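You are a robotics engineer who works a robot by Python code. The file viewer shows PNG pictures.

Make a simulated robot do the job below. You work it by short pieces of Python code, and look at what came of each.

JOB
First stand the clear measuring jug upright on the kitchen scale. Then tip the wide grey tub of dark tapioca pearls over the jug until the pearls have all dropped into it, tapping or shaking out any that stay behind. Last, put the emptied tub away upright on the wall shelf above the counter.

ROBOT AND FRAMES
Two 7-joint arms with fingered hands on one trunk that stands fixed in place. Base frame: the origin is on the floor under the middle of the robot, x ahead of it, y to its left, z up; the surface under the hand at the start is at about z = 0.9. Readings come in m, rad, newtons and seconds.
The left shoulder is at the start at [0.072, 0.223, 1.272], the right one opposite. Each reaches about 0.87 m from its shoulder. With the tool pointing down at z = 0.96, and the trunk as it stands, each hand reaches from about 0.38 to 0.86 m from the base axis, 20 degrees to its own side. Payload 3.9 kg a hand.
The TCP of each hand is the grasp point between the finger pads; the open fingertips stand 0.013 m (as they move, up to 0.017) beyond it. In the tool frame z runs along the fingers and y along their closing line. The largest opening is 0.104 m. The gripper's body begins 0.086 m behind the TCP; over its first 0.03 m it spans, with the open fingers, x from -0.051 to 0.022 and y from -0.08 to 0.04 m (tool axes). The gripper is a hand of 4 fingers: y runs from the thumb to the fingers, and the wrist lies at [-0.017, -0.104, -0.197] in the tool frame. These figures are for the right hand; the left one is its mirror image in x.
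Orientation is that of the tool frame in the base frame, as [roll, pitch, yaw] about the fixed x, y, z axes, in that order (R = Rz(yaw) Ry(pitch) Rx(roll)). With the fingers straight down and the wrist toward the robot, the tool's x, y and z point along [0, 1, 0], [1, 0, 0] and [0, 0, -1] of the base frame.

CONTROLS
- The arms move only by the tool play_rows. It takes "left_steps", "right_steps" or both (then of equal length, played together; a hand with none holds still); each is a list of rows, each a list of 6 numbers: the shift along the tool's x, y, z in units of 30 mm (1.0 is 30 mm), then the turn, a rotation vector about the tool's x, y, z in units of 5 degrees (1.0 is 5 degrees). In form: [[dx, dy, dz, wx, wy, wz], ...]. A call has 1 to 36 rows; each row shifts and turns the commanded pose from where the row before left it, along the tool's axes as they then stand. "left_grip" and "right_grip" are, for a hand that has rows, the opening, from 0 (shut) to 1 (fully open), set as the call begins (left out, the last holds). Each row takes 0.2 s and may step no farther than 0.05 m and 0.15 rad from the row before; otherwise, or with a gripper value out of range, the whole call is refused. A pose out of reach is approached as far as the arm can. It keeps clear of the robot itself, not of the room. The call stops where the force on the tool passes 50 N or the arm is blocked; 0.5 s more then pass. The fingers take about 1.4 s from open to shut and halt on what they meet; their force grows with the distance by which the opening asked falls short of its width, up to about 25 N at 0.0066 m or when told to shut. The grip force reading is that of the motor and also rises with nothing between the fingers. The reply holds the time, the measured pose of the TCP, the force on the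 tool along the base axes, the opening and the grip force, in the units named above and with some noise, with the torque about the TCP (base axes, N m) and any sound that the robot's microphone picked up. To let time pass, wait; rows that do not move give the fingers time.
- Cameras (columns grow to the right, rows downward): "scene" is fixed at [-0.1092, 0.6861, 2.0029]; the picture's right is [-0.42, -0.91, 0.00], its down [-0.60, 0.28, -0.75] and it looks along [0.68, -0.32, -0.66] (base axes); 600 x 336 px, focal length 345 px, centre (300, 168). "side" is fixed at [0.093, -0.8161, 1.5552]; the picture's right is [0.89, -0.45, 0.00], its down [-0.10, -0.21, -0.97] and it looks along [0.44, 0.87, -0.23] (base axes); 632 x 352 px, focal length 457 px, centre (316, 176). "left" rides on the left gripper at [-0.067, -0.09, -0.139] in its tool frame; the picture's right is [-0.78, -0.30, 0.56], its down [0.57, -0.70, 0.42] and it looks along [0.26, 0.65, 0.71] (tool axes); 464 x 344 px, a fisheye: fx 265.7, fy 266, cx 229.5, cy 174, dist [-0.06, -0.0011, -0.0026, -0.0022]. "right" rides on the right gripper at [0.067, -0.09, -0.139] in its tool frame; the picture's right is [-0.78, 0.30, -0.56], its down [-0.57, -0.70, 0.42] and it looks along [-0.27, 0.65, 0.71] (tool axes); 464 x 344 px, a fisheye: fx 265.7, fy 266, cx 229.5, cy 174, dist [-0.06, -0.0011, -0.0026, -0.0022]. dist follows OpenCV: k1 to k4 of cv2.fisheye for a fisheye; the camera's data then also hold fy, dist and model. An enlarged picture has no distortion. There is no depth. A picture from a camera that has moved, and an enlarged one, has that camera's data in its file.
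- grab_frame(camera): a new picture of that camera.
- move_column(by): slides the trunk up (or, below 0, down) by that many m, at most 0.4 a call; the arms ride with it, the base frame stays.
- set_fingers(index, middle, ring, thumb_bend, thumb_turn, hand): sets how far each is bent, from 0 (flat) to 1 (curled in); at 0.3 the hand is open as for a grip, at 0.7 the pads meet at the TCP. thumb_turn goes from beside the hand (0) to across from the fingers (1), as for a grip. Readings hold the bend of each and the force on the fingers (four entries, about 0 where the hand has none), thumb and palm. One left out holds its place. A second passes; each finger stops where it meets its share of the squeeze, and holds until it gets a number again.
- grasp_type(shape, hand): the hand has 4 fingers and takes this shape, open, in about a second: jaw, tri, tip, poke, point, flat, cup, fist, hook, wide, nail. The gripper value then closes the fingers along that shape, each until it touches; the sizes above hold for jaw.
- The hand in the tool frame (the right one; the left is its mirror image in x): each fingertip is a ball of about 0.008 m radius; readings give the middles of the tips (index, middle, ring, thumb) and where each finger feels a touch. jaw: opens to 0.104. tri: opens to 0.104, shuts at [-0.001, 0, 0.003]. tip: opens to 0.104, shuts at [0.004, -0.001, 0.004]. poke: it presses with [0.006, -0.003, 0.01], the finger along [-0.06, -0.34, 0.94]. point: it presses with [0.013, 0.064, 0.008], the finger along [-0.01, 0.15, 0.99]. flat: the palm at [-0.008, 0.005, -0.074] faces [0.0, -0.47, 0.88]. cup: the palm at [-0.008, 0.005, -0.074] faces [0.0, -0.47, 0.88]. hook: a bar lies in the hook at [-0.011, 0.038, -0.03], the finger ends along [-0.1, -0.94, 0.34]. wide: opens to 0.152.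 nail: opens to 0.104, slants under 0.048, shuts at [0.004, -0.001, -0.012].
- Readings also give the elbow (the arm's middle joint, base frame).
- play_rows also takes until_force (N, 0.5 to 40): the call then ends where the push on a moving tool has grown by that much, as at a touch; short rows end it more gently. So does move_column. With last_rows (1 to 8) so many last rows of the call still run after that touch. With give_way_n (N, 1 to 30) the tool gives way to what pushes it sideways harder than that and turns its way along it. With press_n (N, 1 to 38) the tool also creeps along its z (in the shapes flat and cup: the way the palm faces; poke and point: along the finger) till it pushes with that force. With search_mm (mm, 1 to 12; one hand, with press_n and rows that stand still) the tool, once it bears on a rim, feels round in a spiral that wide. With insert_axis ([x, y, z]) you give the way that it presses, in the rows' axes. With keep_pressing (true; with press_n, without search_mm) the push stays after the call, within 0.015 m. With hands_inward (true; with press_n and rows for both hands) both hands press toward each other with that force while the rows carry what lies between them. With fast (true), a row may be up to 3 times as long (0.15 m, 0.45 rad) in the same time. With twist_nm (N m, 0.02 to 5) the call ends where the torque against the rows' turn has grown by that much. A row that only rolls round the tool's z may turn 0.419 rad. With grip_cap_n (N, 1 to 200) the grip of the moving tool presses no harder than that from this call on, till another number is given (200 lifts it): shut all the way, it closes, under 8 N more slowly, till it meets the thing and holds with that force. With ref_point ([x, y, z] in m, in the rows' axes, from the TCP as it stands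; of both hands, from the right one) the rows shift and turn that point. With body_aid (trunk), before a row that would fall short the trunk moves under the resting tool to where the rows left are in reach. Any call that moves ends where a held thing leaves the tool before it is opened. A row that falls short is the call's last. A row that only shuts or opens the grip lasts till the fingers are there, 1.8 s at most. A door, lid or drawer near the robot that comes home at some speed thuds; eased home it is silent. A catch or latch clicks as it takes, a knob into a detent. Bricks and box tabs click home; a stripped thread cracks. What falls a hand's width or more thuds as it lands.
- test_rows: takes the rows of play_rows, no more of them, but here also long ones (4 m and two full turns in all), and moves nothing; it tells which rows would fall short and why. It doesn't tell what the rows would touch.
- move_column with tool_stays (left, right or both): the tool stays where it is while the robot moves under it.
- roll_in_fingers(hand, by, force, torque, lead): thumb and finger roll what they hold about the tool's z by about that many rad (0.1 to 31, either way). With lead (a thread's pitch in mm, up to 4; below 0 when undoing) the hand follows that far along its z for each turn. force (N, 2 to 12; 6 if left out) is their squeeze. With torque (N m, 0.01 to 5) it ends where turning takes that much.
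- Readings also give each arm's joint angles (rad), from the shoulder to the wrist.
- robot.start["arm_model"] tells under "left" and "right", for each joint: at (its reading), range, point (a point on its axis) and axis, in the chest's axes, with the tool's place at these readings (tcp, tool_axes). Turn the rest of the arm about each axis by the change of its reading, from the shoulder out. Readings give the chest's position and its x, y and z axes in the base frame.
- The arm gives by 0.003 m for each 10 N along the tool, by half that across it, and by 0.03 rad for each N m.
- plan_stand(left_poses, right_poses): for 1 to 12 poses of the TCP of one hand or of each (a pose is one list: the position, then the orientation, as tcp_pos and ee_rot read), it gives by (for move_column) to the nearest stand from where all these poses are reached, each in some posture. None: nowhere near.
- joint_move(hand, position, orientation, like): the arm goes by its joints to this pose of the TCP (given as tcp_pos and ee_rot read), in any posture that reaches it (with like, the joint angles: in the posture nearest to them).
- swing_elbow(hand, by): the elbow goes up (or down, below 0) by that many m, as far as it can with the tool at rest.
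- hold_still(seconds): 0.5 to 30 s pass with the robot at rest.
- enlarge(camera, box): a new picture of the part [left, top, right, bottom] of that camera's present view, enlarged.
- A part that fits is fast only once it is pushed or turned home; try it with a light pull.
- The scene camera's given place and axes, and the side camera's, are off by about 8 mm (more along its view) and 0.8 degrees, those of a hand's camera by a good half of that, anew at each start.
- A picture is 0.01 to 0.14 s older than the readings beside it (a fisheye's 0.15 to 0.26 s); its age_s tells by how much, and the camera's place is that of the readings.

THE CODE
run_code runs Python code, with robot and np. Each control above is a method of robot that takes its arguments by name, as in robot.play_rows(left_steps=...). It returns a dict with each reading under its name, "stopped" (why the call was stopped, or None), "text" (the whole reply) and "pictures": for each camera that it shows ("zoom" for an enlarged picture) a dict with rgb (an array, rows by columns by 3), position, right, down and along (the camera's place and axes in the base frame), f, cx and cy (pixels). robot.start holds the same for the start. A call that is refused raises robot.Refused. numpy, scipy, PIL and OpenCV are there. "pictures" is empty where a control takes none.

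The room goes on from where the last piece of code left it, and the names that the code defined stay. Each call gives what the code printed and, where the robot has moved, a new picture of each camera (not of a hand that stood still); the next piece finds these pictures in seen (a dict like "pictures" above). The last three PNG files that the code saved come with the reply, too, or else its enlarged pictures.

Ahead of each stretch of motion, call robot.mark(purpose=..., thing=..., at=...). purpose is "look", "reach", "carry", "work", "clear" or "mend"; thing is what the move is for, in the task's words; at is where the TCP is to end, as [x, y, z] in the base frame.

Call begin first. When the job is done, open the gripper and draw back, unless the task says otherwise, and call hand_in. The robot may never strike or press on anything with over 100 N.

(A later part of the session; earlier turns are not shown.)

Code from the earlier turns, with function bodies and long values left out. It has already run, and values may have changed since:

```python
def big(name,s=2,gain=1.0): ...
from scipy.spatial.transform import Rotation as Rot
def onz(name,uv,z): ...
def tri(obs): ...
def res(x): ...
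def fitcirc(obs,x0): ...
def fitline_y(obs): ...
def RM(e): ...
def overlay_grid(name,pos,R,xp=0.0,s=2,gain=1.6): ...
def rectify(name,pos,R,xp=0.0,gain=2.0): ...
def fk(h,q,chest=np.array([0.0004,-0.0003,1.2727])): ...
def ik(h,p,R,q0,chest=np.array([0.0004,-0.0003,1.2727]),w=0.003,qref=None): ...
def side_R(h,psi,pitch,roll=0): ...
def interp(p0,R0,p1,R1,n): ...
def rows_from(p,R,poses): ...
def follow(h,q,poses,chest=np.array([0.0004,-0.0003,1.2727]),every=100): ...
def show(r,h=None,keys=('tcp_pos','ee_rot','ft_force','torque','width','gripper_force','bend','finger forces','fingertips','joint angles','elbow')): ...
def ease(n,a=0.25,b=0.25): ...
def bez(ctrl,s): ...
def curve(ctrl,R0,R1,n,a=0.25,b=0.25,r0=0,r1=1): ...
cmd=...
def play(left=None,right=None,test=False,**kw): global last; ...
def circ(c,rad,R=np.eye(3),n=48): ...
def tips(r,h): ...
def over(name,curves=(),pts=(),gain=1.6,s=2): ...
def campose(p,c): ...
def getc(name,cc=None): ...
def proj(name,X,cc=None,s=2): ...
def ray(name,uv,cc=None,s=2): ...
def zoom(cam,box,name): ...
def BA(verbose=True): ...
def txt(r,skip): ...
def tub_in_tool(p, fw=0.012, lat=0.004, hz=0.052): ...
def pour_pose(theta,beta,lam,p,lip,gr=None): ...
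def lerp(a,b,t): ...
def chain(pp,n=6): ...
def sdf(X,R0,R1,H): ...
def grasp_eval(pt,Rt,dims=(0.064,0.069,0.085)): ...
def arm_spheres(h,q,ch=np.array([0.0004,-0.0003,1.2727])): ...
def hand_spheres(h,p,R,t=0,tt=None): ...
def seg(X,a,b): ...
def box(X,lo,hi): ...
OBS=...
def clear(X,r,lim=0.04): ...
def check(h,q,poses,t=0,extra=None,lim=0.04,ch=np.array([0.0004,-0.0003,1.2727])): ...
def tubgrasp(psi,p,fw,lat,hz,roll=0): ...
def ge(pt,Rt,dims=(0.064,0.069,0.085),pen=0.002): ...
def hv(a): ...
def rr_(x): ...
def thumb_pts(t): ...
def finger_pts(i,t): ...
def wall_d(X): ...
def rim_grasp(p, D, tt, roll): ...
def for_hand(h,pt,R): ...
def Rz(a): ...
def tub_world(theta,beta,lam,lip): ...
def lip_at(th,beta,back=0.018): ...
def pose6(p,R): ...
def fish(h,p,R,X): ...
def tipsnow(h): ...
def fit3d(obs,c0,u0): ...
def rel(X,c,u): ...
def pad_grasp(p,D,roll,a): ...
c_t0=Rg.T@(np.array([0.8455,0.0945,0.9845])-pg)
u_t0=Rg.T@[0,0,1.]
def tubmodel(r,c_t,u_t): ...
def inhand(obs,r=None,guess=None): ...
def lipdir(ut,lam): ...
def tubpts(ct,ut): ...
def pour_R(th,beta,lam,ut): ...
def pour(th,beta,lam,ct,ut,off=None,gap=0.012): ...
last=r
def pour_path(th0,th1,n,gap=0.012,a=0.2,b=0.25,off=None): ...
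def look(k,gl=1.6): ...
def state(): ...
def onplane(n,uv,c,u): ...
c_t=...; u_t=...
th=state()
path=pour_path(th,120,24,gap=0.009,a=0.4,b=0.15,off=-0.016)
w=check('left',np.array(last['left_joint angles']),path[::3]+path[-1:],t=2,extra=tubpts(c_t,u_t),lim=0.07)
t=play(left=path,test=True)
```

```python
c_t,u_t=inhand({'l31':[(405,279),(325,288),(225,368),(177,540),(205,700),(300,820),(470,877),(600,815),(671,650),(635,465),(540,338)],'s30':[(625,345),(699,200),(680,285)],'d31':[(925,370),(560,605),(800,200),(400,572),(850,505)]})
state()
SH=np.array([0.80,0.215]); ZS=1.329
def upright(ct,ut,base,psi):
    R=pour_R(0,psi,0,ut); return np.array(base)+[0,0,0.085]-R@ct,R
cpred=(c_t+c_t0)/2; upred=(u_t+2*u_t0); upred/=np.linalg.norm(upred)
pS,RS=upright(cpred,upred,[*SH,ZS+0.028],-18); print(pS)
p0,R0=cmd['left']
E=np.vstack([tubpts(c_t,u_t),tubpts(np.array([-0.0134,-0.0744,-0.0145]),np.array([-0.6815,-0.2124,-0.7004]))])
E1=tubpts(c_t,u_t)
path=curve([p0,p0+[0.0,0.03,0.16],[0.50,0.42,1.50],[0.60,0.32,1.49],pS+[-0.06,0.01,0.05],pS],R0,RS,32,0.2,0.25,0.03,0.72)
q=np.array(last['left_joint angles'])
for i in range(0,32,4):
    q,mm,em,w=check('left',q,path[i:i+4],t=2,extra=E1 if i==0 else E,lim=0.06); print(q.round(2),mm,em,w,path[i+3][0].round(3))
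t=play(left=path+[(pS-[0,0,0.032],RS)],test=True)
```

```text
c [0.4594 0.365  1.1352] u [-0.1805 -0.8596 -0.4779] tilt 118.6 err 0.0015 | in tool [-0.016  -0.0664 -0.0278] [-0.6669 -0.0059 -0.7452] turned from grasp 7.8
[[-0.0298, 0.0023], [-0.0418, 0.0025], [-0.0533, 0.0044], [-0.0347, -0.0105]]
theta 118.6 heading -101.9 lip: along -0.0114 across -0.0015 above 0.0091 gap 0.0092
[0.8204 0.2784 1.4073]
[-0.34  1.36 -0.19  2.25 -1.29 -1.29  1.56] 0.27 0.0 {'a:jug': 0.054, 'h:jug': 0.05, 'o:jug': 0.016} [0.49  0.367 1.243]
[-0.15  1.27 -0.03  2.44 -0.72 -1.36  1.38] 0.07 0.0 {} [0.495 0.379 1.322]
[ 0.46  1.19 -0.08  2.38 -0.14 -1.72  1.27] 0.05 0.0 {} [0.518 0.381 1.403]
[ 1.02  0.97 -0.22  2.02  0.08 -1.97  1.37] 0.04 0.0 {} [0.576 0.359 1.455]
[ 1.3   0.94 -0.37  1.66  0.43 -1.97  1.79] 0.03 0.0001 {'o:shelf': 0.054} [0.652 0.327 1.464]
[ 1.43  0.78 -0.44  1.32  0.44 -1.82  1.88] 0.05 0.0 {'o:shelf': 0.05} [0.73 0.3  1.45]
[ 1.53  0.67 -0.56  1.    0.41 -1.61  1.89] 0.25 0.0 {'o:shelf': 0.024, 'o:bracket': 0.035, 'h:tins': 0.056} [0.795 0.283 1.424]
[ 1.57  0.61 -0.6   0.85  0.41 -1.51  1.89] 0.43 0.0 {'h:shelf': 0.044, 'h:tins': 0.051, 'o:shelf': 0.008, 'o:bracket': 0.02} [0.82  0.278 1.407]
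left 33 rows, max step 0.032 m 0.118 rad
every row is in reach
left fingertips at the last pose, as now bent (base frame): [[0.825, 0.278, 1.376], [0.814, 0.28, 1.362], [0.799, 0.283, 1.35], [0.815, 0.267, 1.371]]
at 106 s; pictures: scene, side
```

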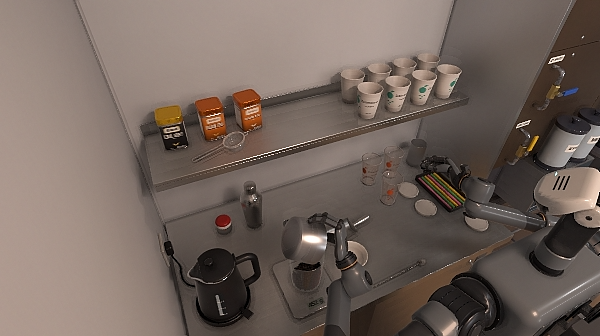

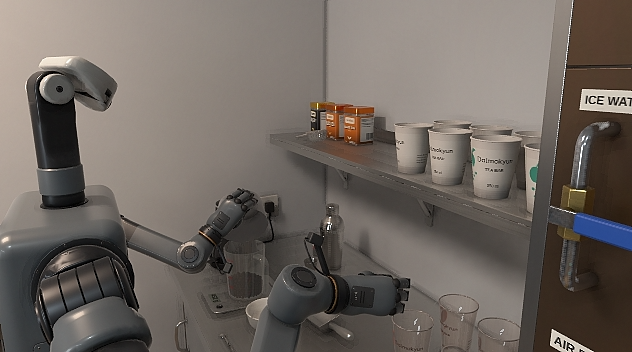

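```python
pS,RS=upright(cpred,upred,[*SH,ZS+0.03],-24)
path=curve([p0,p0+[0.0,0.03,0.16],[0.51,0.42,1.49],[0.61,0.32,1.48],pS+[-0.06,0.01,0.05],pS],R0,RS,32,0.2,0.25,0.03,0.76)
q=np.array(last['left_joint angles']); W={}
for i in range(0,32,4):
    q,mm,em,w=check('left',q,path[i:i+4],t=2,extra=E1 if i==0 else E,lim=0.06); print(q.round(2),mm,em,w)
    for k,v in w.items(): W[k]=min(W.get(k,9),v)
t=play(left=path,test=True)
if 'every row is in reach' in t['text'] and min(W.values())>0.006:
    robot.mark(purpose='carry',thing='emptied tub',at=[float(v) for v in pS-[0,0,0.03]])
    r=play(left=path); txt(r,'right')
    tm=tubmodel(last,cpred,upred)
    zoom('left',[60,150,440,344],'l32'); over('l32',tm,[],1.6)
    zoom('scene',[235,60,385,160],'s32'); over('s32',tm,[],1.4)
    zoom('side',[300,70,450,185],'d32'); over('d32',tm,[],1.5)
```

```text
[-0.35  1.37 -0.18  2.25 -1.29 -1.28  1.56] 0.27 0.0 {'a:jug': 0.054, 'h:jug': 0.05, 'o:jug': 0.015}
[-0.2   1.3   0.01  2.44 -0.71 -1.32  1.39] 0.07 0.0 {}
[ 0.38  1.3  -0.04  2.4  -0.07 -1.62  1.31] 0.05 0.0 {}
[ 0.96  1.09 -0.25  2.06  0.2  -1.86  1.39] 0.14 0.0 {}
[ 1.24  0.85 -0.28  1.67  0.3  -1.91  1.58] 0.09 0.0 {'o:shelf': 0.042}
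[ 1.4   0.7  -0.3   1.29  0.36 -1.78  1.72] 0.11 0.0 {'o:shelf': 0.046}
[ 1.51  0.61 -0.41  0.96  0.34 -1.57  1.73] 0.29 0.0 {'o:shelf': 0.026, 'o:bracket': 0.037, 'h:tins': 0.053}
[ 1.56  0.56 -0.45  0.8   0.35 -1.46  1.74] 0.48 0.0 {'h:shelf': 0.046, 'h:tins': 0.051, 'o:shelf': 0.01, 'o:bracket': 0.022}
left 32 rows, max step 0.021 m 0.111 rad
every row is in reach
left fingertips at the last pose, as now bent (base frame): [[0.832, 0.274, 1.409], [0.82, 0.278, 1.396], [0.806, 0.282, 1.384], [0.821, 0.264, 1.405]]
left 32 rows, max step 0.021 m 0.111 rad
left pos err [-0.0008 -0.0002 -0.0027] rot err [0.0029 0.0017 0.0022]
time: 112.9
left_tcp_pos: [0.8261, 0.2758, 1.4066]
left_ee_rot: [-3.046, 0.79, 2.861]
left_ft_force: [-0.2, -0.1, -1.4]
left_torque: [0.09, 0.01, -0.01]
left_width: 0.0001
left_gripper_force: 25.5
left_shape: jaw
left_bend: [0.72, 0.71, 0.7, 0.68, 1.0]
left_finger forces: [13.7, 6.6, 3.5, 0.0, 24.0, 0.0]
left_fingertips: [[-0.0071, 0.0007, 0.0021], [0.0113, 0.0039, 0.0045], [0.0296, 0.0046, 0.0016], [0.0019, -0.0111, 0.0029]]
left_touch: [[-0.0065, -0.0029, 0.0034], [0.0116, -0.0013, 0.0049], [0.0285, -0.0006, 0.0037], [0.0019, -0.006, 0.0017]]
left_joint angles: [1.541, 0.569, -0.463, 0.831, 0.353, -1.468, 1.749]
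left_elbow: [0.3729, 0.2718, 1.3311]
left joints allow a turn about the tool's z of: [2.094, -0.175]
chest position: [0.0006, 0.0008, 1.2729]
at 113 s; pictures: scene, left, side, l32.png, s32.png, d32.png
```

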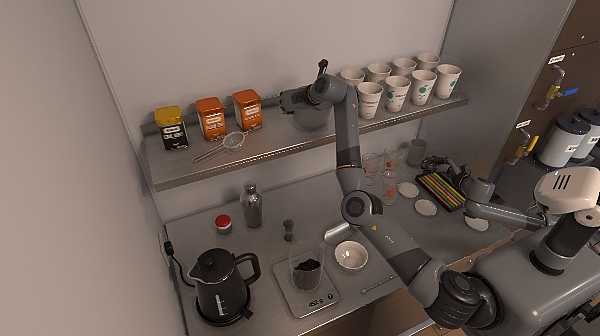

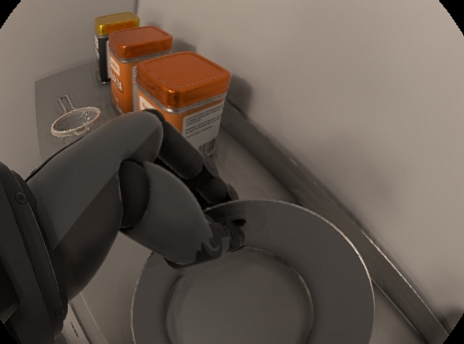

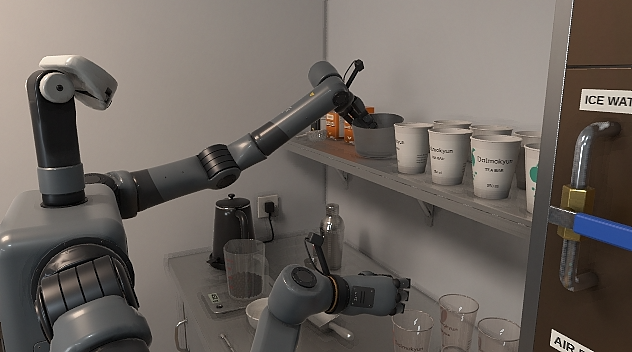

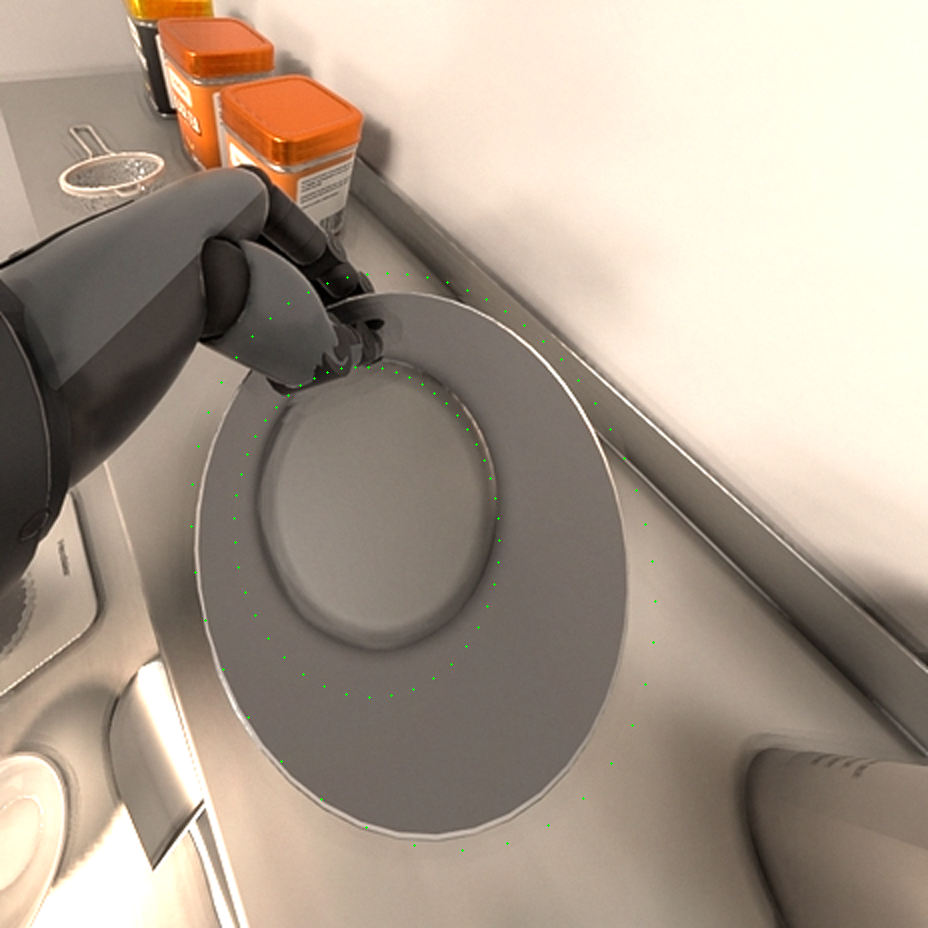

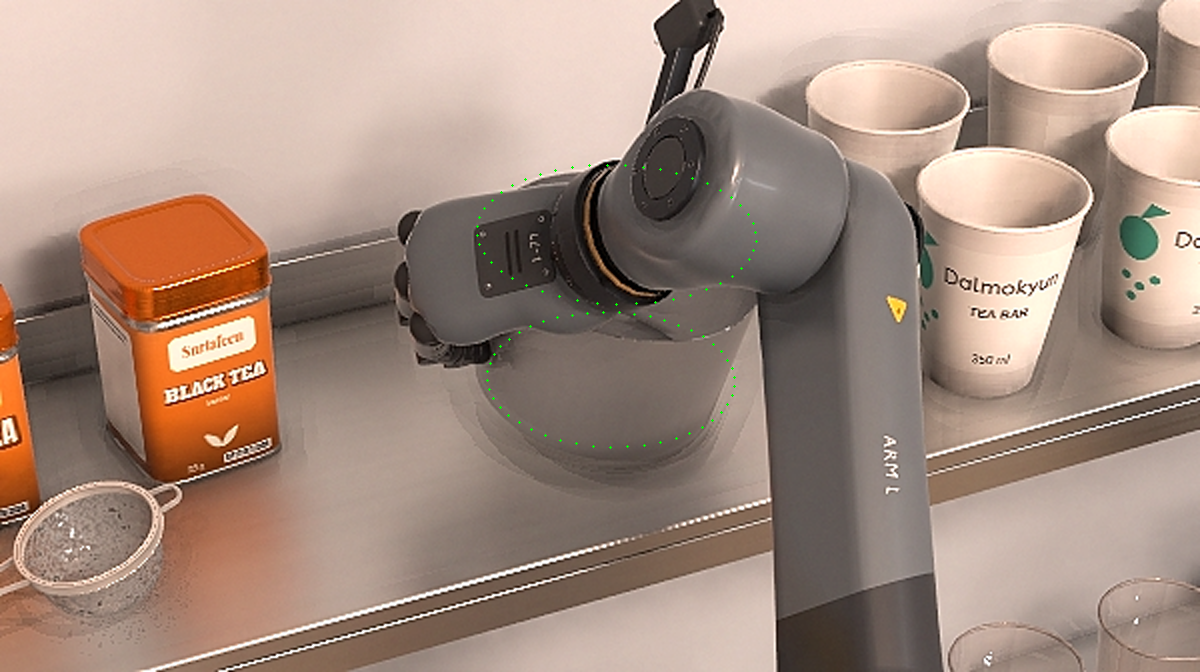

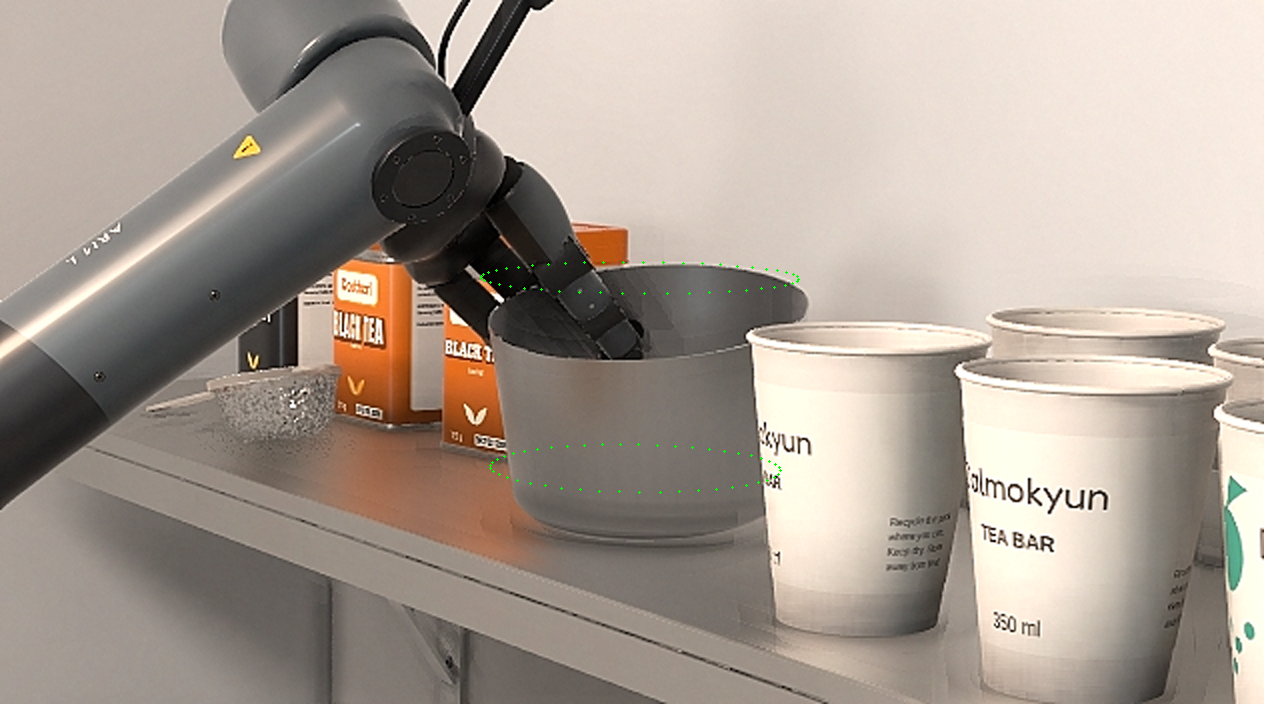

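```python
c_t,u_t=inhand({'l32':[(410,293),(330,302),(248,377),(197,530),(225,680),(310,797),(425,837),(560,775),(627,590),(595,425),(510,330)],'s32':[(690,341),(740,322),(560,175)],'d32':[(488,322),(810,300),(690,265),(610,360),(720,350),(770,275),(530,350)]},guess=(np.array([-0.0134,-0.0744,-0.0145]),np.array([-0.6815,-0.2124,-0.7004])))
print('shelf',fitline_y([('s32',(300,640)),('s32',(700,520)),('s32',(1100,412)),('d32',(300,535)),('d32',(700,680)),('d4',(1130,587)),('s4',(100,575))]))
p,R=np.array(last['left_tcp_pos']),RM(last['left_ee_rot']); Eb=tubpts(c_t,u_t)@R.T+p; print('lowest',Eb[Eb[:,2].argmin()])
u=R@u_t; ax=np.cross(u,[0,0,1]); Rl=Rot.from_rotvec(ax/np.linalg.norm(ax)*np.arccos(u[2])).as_matrix()@cmd['left'][1]
base=p+R@(c_t-0.085*u_t); print(base)
err=p-cmd['left'][0]
pE=np.r_[SH,1.331+0.005]-Rl@(c_t-0.085*u_t)-err
path=curve([cmd['left'][0],pE],cmd['left'][1],Rl,7,0.3,0.4)
print(pE-cmd['left'][0],[round(float((tubpts(c_t,u_t)@R_.T+p_+err)[:,2].min()),4) for p_,R_ in path],check('left',np.array(last['left_joint angles']),path+[(pE-[0,0,0.01],Rl)],t=1.6,lim=0.06))
```

```text
c [0.7963 0.207  1.4283] u [-0.1451 -0.1419  0.9792] tilt 11.7 err 0.0031 | in tool [-0.0087 -0.0761 -0.0149] [-0.6251 -0.2483 -0.74  ] turned from grasp 11.2
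[[-0.0327, 0.004], [-0.0467, 0.004], [-0.0562, 0.0052], [-0.0359, -0.0094]]
shelf (array([0.7206, 1.3092]), np.float64(0.010520968609274506))
lowest [0.7656 0.1728 1.332 ]
[0.8086 0.219  1.3451]
[-0.0005  0.004  -0.0211] [1.3324, 1.3329, 1.3335, 1.3343, 1.3352, 1.3358, 1.3358] (array([ 1.6619,  0.5254, -0.4466,  0.5495,  0.4871, -1.4711,  1.6922]), np.float64(0.42), np.float64(0.0), {'h:shelf': 0.007, 'h:tins': 0.036})
at 113 s; pictures: none, as the robot has not moved
```

```python
import inspect
print(cmd['left'][0], last['left_tcp_pos'] if 'left_tcp_pos' in last else [k for k in last.keys()])
for p,R in path: print(np.round(p,4), np.round(R[:,2],3))
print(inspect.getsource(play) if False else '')
print(play(left=path,test=True))
```

```text
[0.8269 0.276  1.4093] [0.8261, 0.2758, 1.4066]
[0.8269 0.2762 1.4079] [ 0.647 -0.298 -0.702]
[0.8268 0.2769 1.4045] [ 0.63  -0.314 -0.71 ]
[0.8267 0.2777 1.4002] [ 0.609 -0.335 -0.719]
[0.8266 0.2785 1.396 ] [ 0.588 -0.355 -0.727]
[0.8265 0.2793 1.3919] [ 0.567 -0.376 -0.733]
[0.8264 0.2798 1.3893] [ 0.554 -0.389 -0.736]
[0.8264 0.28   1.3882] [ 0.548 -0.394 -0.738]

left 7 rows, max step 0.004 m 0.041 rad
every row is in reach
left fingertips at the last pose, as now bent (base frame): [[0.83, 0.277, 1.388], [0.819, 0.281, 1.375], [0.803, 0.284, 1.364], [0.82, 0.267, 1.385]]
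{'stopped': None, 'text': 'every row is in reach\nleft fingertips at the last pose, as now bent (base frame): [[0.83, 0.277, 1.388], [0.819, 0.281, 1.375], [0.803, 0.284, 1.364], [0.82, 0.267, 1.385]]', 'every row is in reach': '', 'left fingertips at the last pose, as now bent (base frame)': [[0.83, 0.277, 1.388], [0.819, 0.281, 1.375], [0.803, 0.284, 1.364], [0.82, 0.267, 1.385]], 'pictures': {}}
at 113 s; pictures: scene, side
```

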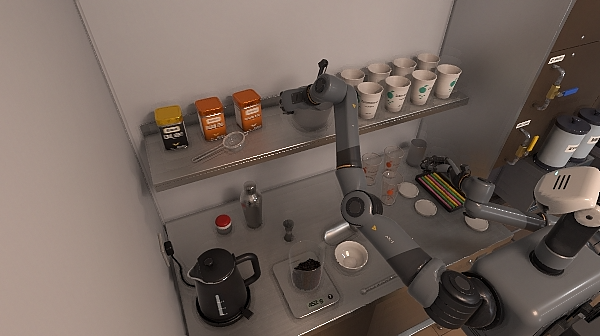

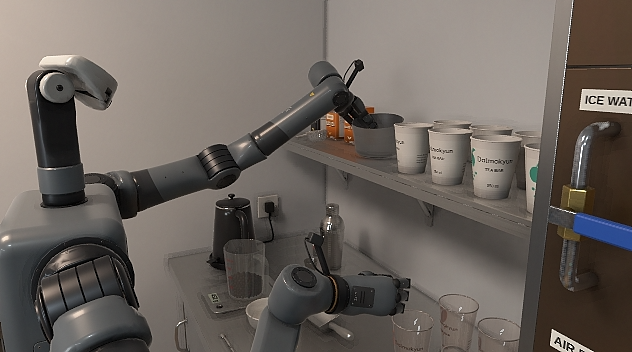

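```python
robot.mark(purpose='carry',thing='emptied tub',at=[0.8264,0.28,1.381])
pE_,RE_=path[-1]
down=[(pE_+np.array([0,0,-0.002*k]),RE_) for k in range(1,4)]
r=play(left=list(path)+down,until_force=3.0)
txt(r,'right')
zoom('side',[300,70,450,185],'d1'); over('d1',[],[],1.3)
zoom('left',[60,150,440,344],'l1'); over('l1',[],[],1.3)
zoom('scene',[235,60,385,160],'s1'); over('s1',[],[],1.3)
```

```text
left 10 rows, max step 0.004 m 0.041 rad
left pos err [-0.0023 -0.0024 -0.0006] rot err [ 0.006   0.0049 -0.0017]
time: 116.0
left_tcp_pos: [0.8241, 0.2776, 1.3816]
left_ee_rot: [-2.821, 0.672, 3.009]
left_ft_force: [-0.1, -0.3, -0.3]
left_torque: [0.07, -0.03, -0.01]
left_width: 0.0001
left_gripper_force: 25.0
left_shape: jaw
left_bend: [0.72, 0.71, 0.71, 0.68, 1.0]
left_finger forces: [13.8, 6.8, 3.3, 0.1, 24.0, 0.0]
left_fingertips: [[-0.0071, 0.0007, 0.0021], [0.011, 0.0026, 0.0034], [0.0296, 0.0029, 0.0015], [0.0019, -0.0111, 0.0029]]
left_touch: [[-0.0051, -0.0032, 0.0033], [0.0117, -0.0025, 0.0045], [0.028, -0.002, 0.005], [0.0015, -0.0062, 0.0014]]
left_joint angles: [1.656, 0.524, -0.433, 0.572, 0.473, -1.494, 1.693]
left_elbow: [0.3742, 0.2523, 1.3602]
left joints allow a turn about the tool's z of: [2.094, 0.0]
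chest position: [0.0003, 0.0007, 1.2729]
stopped in row 10 (left hand): the force on the tool changed by as much as was asked; the commanded pose now lies on the row's line, as far along as the tool got
at 116 s; pictures: scene, left, side, d1.png, l1.png, s1.png
```

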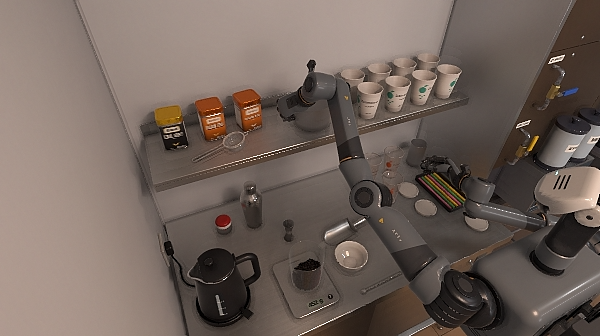

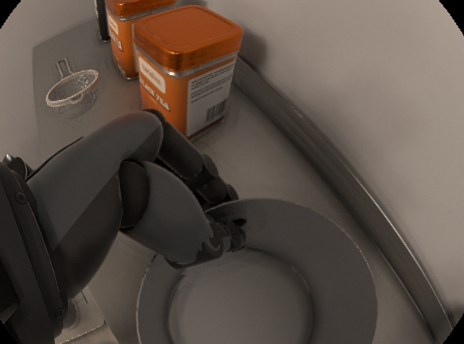

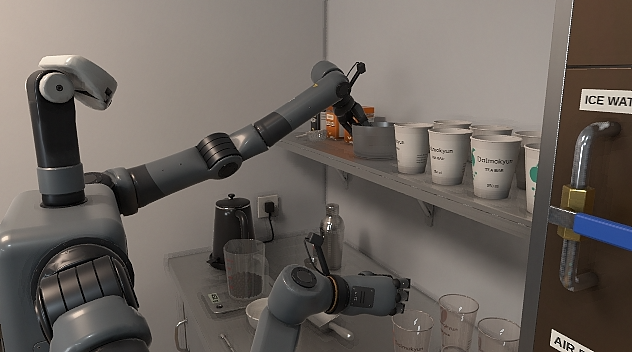

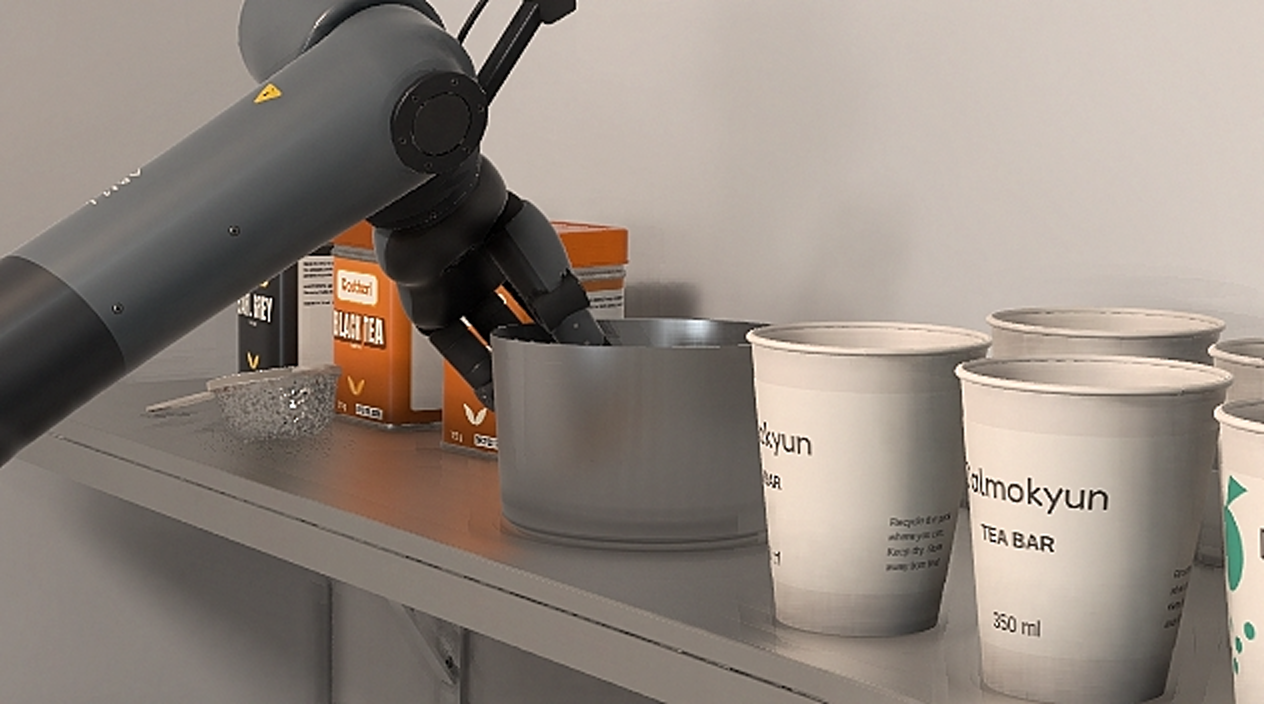

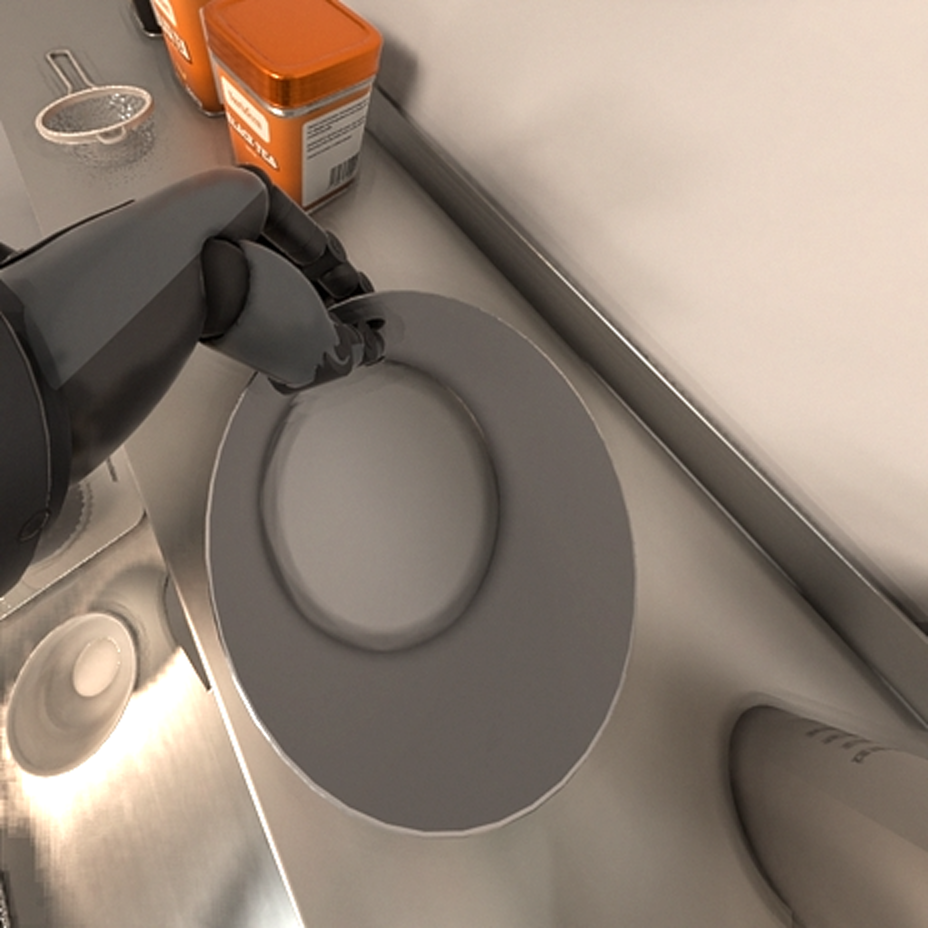

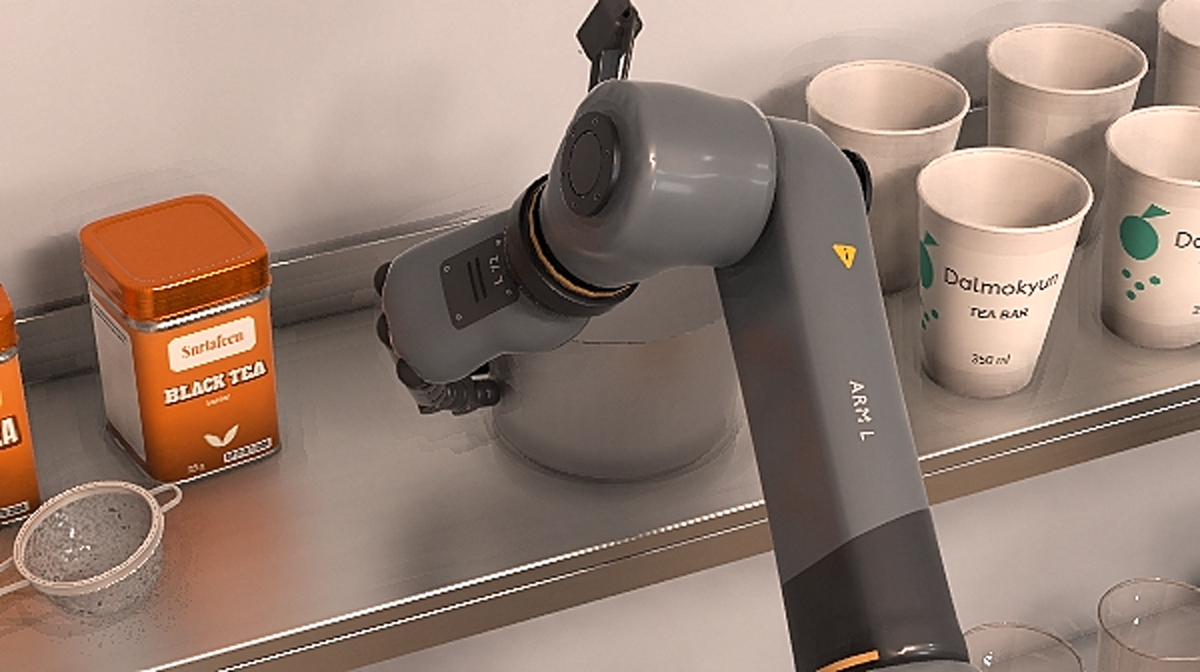

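```python
import types
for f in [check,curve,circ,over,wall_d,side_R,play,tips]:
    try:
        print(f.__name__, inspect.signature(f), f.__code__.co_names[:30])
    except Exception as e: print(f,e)
print(OBS.keys())
print(cmd['left'][0], cmd['right'][0], last['right_tcp_pos'], last['right_shape'], last['right_bend'])
print(txt(last,'left'))
```

```text
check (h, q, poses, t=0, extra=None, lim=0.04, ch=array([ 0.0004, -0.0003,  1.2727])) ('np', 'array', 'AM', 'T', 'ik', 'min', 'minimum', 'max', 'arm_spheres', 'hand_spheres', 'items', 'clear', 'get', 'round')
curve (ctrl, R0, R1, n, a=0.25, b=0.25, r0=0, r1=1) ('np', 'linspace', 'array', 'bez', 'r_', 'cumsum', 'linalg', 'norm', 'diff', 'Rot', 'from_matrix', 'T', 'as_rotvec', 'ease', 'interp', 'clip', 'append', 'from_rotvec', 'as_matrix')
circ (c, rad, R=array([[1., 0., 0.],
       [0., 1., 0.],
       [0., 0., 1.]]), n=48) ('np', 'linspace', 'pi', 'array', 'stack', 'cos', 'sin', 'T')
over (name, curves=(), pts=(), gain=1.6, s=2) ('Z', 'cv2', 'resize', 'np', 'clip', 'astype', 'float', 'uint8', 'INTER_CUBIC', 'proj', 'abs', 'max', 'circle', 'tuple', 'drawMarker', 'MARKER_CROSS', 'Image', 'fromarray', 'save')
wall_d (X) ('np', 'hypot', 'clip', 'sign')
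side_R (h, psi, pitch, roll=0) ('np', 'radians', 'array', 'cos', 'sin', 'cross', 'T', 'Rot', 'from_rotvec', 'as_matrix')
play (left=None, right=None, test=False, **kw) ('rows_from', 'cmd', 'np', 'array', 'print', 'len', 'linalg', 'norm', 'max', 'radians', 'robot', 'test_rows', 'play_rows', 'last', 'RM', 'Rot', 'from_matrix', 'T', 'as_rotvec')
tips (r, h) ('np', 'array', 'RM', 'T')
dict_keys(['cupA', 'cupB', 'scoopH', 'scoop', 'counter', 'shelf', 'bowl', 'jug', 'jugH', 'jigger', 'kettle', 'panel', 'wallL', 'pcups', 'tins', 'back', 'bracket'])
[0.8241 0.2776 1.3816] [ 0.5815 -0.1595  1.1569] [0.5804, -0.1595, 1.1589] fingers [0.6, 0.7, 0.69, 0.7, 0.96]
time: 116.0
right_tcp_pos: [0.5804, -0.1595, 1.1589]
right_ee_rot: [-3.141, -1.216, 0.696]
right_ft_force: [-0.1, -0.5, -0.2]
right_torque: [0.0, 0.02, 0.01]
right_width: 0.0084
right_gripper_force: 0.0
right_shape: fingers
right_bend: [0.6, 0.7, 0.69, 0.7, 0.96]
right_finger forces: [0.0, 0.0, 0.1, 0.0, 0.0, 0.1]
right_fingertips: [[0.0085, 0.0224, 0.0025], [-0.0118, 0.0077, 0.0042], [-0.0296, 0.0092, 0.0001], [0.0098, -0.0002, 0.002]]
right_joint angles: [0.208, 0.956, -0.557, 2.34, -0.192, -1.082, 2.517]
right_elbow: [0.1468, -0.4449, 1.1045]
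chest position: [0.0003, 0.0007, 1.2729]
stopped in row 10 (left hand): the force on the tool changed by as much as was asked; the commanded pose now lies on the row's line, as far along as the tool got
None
at 116 s; pictures: none, as the robot has not moved
```

```python
TC=np.array([0.798,0.213,1.33])
cur=[circ(TC+[0,0,0.085],0.0695),circ(TC,0.064)]
zoom('side',[330,100,430,175],'d1'); over('d1',cur,[],1.3)
zoom('left',[60,150,440,344],'l1'); over('l1',cur,[],1.3)
OBS['tub']=lambda X:wall_d(X-TC)[0]
p0,R0=cmd['left']; q0=np.array(last['left_joint angles'])
print(np.round(R0,3))
for t in [2.0,1.8,1.64,1.5,1.3,1.0]:
    print('t',t); 
    out=check('left',q0,[(p0,R0)],t=t,lim=0.05)
    print(out)
```

```text
[[-0.776  0.32   0.544]
 [ 0.103  0.915 -0.39 ]
 [-0.623 -0.247 -0.743]]
t 2.0
(array([ 1.6683,  0.5207, -0.4395,  0.5502,  0.4762, -1.484 ,  1.6873]), np.float64(0.52), np.float64(0.0), {'h:shelf': 0.02, 'h:tins': 0.041, 'h:tub': -0.005})
t 1.8
(array([ 1.6683,  0.5207, -0.4395,  0.5502,  0.4762, -1.484 ,  1.6873]), np.float64(0.52), np.float64(0.0), {'h:shelf': 0.015, 'h:tins': 0.04, 'h:tub': 0.006})
t 1.64
(array([ 1.6683,  0.5207, -0.4395,  0.5502,  0.4762, -1.484 ,  1.6873]), np.float64(0.52), np.float64(0.0), {'h:shelf': 0.012, 'h:tins': 0.039, 'h:tub': 0.011})
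t 1.5
(array([ 1.6683,  0.5207, -0.4395,  0.5502,  0.4762, -1.484 ,  1.6873]), np.float64(0.52), np.float64(0.0), {'h:shelf': 0.009, 'h:tins': 0.037, 'h:tub': 0.013})
t 1.3
(array([ 1.6683,  0.5207, -0.4395,  0.5502,  0.4762, -1.484 ,  1.6873]), np.float64(0.52), np.float64(0.0), {'h:shelf': 0.006, 'h:tins': 0.034, 'h:tub': 0.016})
t 1.0
(array([ 1.6683,  0.5207, -0.4395,  0.5502,  0.4762, -1.484 ,  1.6873]), np.float64(0.52), np.float64(0.0), {'h:shelf': 0.003, 'h:tins': 0.026, 'h:tub': 0.02})
at 116 s; pictures: d1.png, l1.png
```

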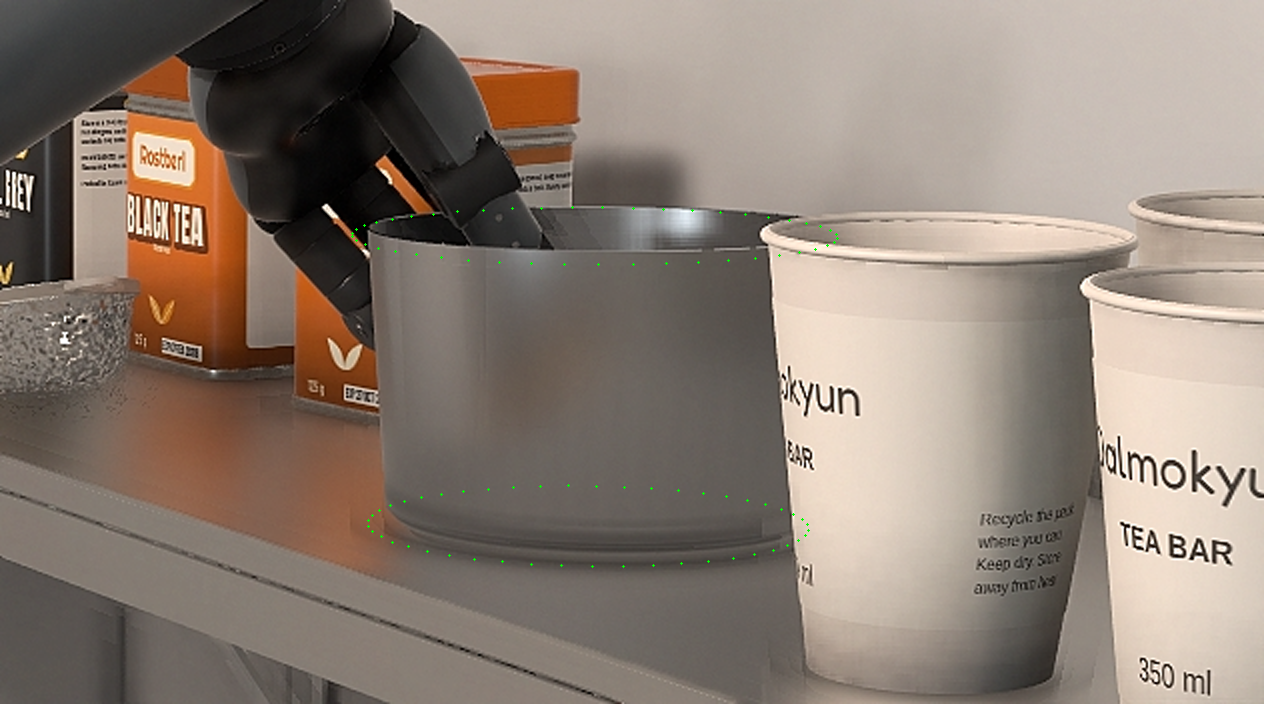

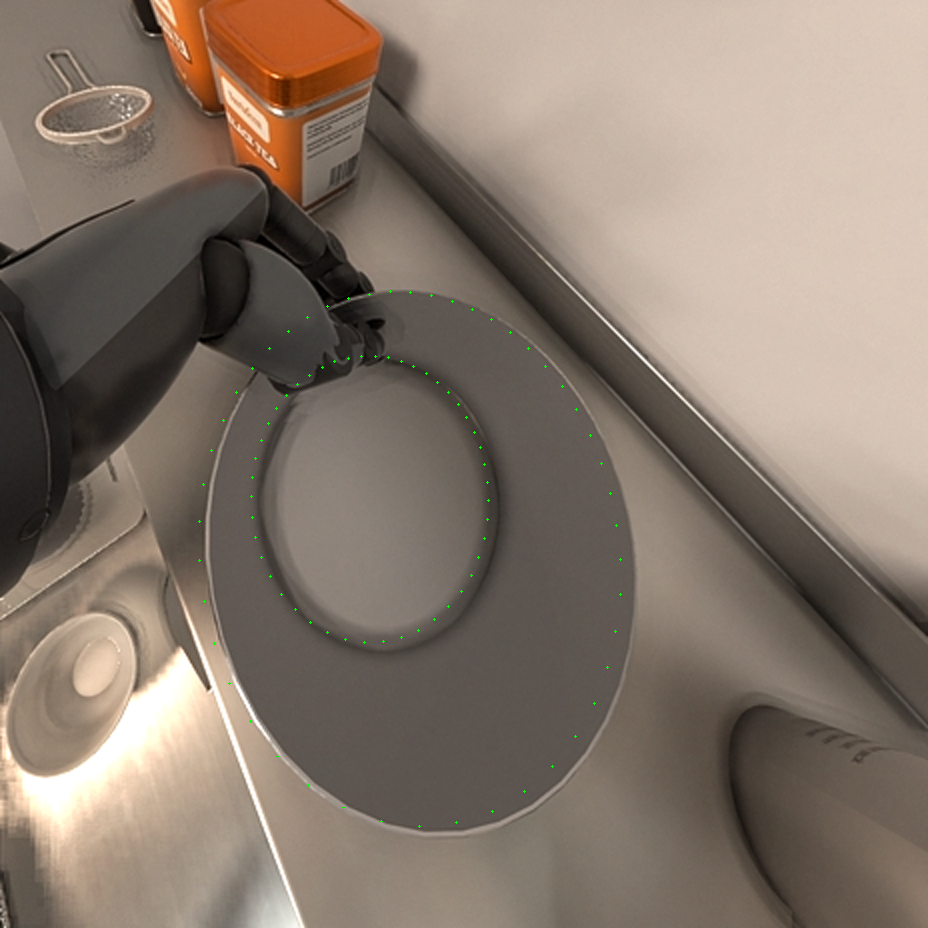

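```python
TC=np.array([0.802,0.211,1.33])
h=np.array([*hv(-24)[:2],0]); up=np.array([0,0,1.0])
print(h)
for pitch,psi,end in [(25,-20,(0.62,0.33,1.46)),(15,-15,(0.62,0.33,1.46)),(20,-15,(0.60,0.33,1.44))]:
    R1=side_R('left',psi,pitch,0)
    print('R1 z',np.round(R1[:,2],2),'y',np.round(R1[:,1],2), 'ang',np.degrees(np.linalg.norm(Rot.from_matrix(R0.T@R1).as_rotvec())))
    ctrl=[p0,p0+0.06*up-0.02*h,p0+0.10*up-0.04*h,p0+0.10*up-0.12*h,np.array(end)]
    ret=curve(ctrl,R0,R1,14,0.3,0.3,0.25,1.0)
    q=q0
    for i,(p,R) in enumerate(ret):
        o=check('left',q,[(p,R)],t=1.64,lim=0.05); q=o[0]
        print(i,np.round(p,3),np.round(o[0],2),o[1:])
```

```text
[ 0.9135 -0.4067  0.    ]
R1 z [ 0.85 -0.31 -0.42] y [0.34 0.94 0.  ] ang 28.688986079245932
0 [0.823 0.278 1.387] [ 1.68  0.52 -0.44  0.54  0.48 -1.49  1.68] (np.float64(0.5), np.float64(0.0), {'h:shelf': 0.017, 'h:tins': 0.039, 'h:tub': 0.01})
1 [0.819 0.28  1.397] [ 1.71  0.52 -0.45  0.51  0.49 -1.49  1.67] (np.float64(0.48), np.float64(0.0), {'h:shelf': 0.027, 'h:tins': 0.038, 'h:tub': 0.014})
2 [0.813 0.282 1.413] [ 1.75  0.53 -0.46  0.48  0.5  -1.5   1.65] (np.float64(0.44), np.float64(0.0), {'h:shelf': 0.043, 'h:tins': 0.037, 'h:tub': 0.014})
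3 [0.803 0.287 1.433] [ 1.78  0.54 -0.45  0.47  0.5  -1.53  1.64] (np.float64(0.44), np.float64(0.0), {'h:tins': 0.036, 'h:tub': 0.019})
4 [0.788 0.293 1.451] [ 1.69  0.6  -0.39  0.71  0.47 -1.62  1.67] (np.float64(0.39), np.float64(0.0), {'h:tins': 0.044, 'h:tub': 0.029})
5 [0.768 0.3   1.463] [ 1.58  0.66 -0.33  0.96  0.44 -1.69  1.71] (np.float64(0.32), np.float64(0.0), {'h:tub': 0.042})
6 [0.746 0.308 1.47 ] [ 1.47  0.7  -0.27  1.17  0.41 -1.74  1.74] (np.float64(0.27), np.float64(0.0), {})
7 [0.723 0.314 1.472] [ 1.37  0.73 -0.21  1.35  0.39 -1.77  1.77] (np.float64(0.23), np.float64(0.0), {})
8 [0.699 0.32  1.472] [ 1.27  0.76 -0.16  1.52  0.37 -1.8   1.79] (np.float64(0.21), np.float64(0.0), {})
9 [0.675 0.324 1.47 ] [ 1.18  0.77 -0.1   1.67  0.35 -1.81  1.81] (np.float64(0.2), np.float64(0.0), {})
10 [0.653 0.327 1.467] [ 1.09  0.78 -0.06  1.81  0.32 -1.81  1.82] (np.float64(0.19), np.float64(0.0), {})
11 [0.636 0.329 1.463] [ 1.02  0.78 -0.02  1.9   0.3  -1.81  1.83] (np.float64(0.19), np.float64(0.0), {})
12 [0.625 0.33  1.461] [ 0.98  0.78 -0.    1.96  0.28 -1.81  1.84] (np.float64(0.2), np.float64(0.0), {})
13 [0.62 0.33 1.46] [ 0.96  0.78  0.01  1.99  0.28 -1.81  1.84] (np.float64(0.2), np.float64(0.0), {})
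R1 z [ 0.93 -0.25 -0.26] y [0.26 0.97 0.  ] ang 38.463800451592014
0 [0.823 0.278 1.387] [ 1.68  0.52 -0.44  0.54  0.48 -1.49  1.68] (np.float64(0.5), np.float64(0.0), {'h:shelf': 0.017, 'h:tins': 0.039, 'h:tub': 0.01})
1 [0.819 0.28  1.397] [ 1.71  0.52 -0.45  0.51  0.49 -1.49  1.67] (np.float64(0.48), np.float64(0.0), {'h:shelf': 0.027, 'h:tins': 0.038, 'h:tub': 0.014})
2 [0.813 0.282 1.413] [ 1.75  0.53 -0.46  0.48  0.5  -1.5   1.65] (np.float64(0.44), np.float64(0.0), {'h:shelf': 0.043, 'h:tins': 0.037, 'h:tub': 0.014})
3 [0.803 0.287 1.433] [ 1.78  0.54 -0.45  0.47  0.5  -1.53  1.64] (np.float64(0.44), np.float64(0.0), {'h:tins': 0.036, 'h:tub': 0.019})
4 [0.788 0.293 1.451] [ 1.67  0.61 -0.39  0.74  0.46 -1.63  1.69] (np.float64(0.38), np.float64(0.0), {'h:tins': 0.044, 'h:tub': 0.029})
5 [0.768 0.3   1.463] [ 1.54  0.66 -0.32  1.01  0.42 -1.69  1.75] (np.float64(0.32), np.float64(0.0), {'h:tub': 0.042})
6 [0.746 0.308 1.47 ] [ 1.43  0.7  -0.26  1.23  0.38 -1.72  1.8 ] (np.float64(0.28), np.float64(0.0), {})
7 [0.723 0.314 1.472] [ 1.32  0.73 -0.2   1.42  0.34 -1.74  1.84] (np.float64(0.26), np.float64(0.0), {})
8 [0.699 0.32  1.472] [ 1.21  0.75 -0.15  1.6   0.3  -1.75  1.88] (np.float64(0.26), np.float64(0.0), {})
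9 [0.675 0.324 1.47 ] [ 1.1   0.76 -0.11  1.75  0.25 -1.74  1.92] (np.float64(0.26), np.float64(0.0), {})
10 [0.653 0.327 1.467] [ 1.01  0.76 -0.07  1.88  0.2  -1.73  1.95] (np.float64(0.28), np.float64(0.0), {})
11 [0.636 0.329 1.463] [ 0.94  0.76 -0.04  1.97  0.16 -1.72  1.98] (np.float64(0.29), np.float64(0.0), {})
12 [0.625 0.33  1.461] [ 0.89  0.76 -0.03  2.03  0.13 -1.7   1.99] (np.float64(0.3), np.float64(0.0), {})
13 [0.62 0.33 1.46] [ 0.87  0.76 -0.02  2.06  0.11 -1.7   2.  ] (np.float64(0.31), np.float64(0.0), {})
R1 z [ 0.91 -0.24 -0.34] y [0.26 0.97 0.  ] ang 33.921896519100514
0 [0.822 0.278 1.387] [ 1.68  0.52 -0.44  0.54  0.48 -1.49  1.68] (np.float64(0.5), np.float64(0.0), {'h:shelf': 0.017, 'h:tins': 0.039, 'h:tub': 0.011})
1 [0.819 0.28  1.398] [ 1.71  0.52 -0.45  0.51  0.49 -1.49  1.67] (np.float64(0.47), np.float64(0.0), {'h:shelf': 0.028, 'h:tins': 0.038, 'h:tub': 0.014})
2 [0.812 0.283 1.415] [ 1.76  0.53 -0.46  0.47  0.5  -1.5   1.65] (np.float64(0.44), np.float64(0.0), {'h:shelf': 0.045, 'h:tins': 0.037, 'h:tub': 0.015})
3 [0.8   0.288 1.436] [ 1.78  0.55 -0.45  0.49  0.5  -1.54  1.64] (np.float64(0.45), np.float64(0.0), {'h:tins': 0.036, 'h:tub': 0.02})
4 [0.782 0.295 1.454] [ 1.67  0.62 -0.38  0.76  0.46 -1.65  1.69] (np.float64(0.36), np.float64(0.0), {'h:tins': 0.047, 'h:tub': 0.033})
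5 [0.759 0.303 1.464] [ 1.54  0.67 -0.31  1.03  0.42 -1.72  1.74] (np.float64(0.28), np.float64(0.0), {'h:tub': 0.044})
6 [0.734 0.31  1.468] [ 1.42  0.71 -0.25  1.26  0.39 -1.77  1.78] (np.float64(0.23), np.float64(0.0), {})
7 [0.709 0.316 1.467] [ 1.3   0.74 -0.19  1.46  0.35 -1.8   1.82] (np.float64(0.2), np.float64(0.0), {})
8 [0.683 0.321 1.464] [ 1.19  0.75 -0.14  1.64  0.31 -1.82  1.86] (np.float64(0.19), np.float64(0.0), {})
9 [0.658 0.325 1.458] [ 1.09  0.76 -0.09  1.8   0.27 -1.83  1.89] (np.float64(0.18), np.float64(0.0), {})
10 [0.634 0.328 1.451] [ 0.99  0.76 -0.05  1.94  0.22 -1.82  1.91] (np.float64(0.18), np.float64(0.0), {})
11 [0.617 0.329 1.446] [ 0.91  0.76 -0.02  2.03  0.19 -1.82  1.93] (np.float64(0.19), np.float64(0.0), {})
12 [0.605 0.33  1.442] [ 0.86  0.76 -0.01  2.09  0.16 -1.81  1.95] (np.float64(0.2), np.float64(0.0), {})
13 [0.6  0.33 1.44] [ 0.84  0.76 -0.    2.12  0.15 -1.8   1.95] (np.float64(0.2), np.float64(0.0), {})
at 116 s; pictures: none, as the robot has not moved
```

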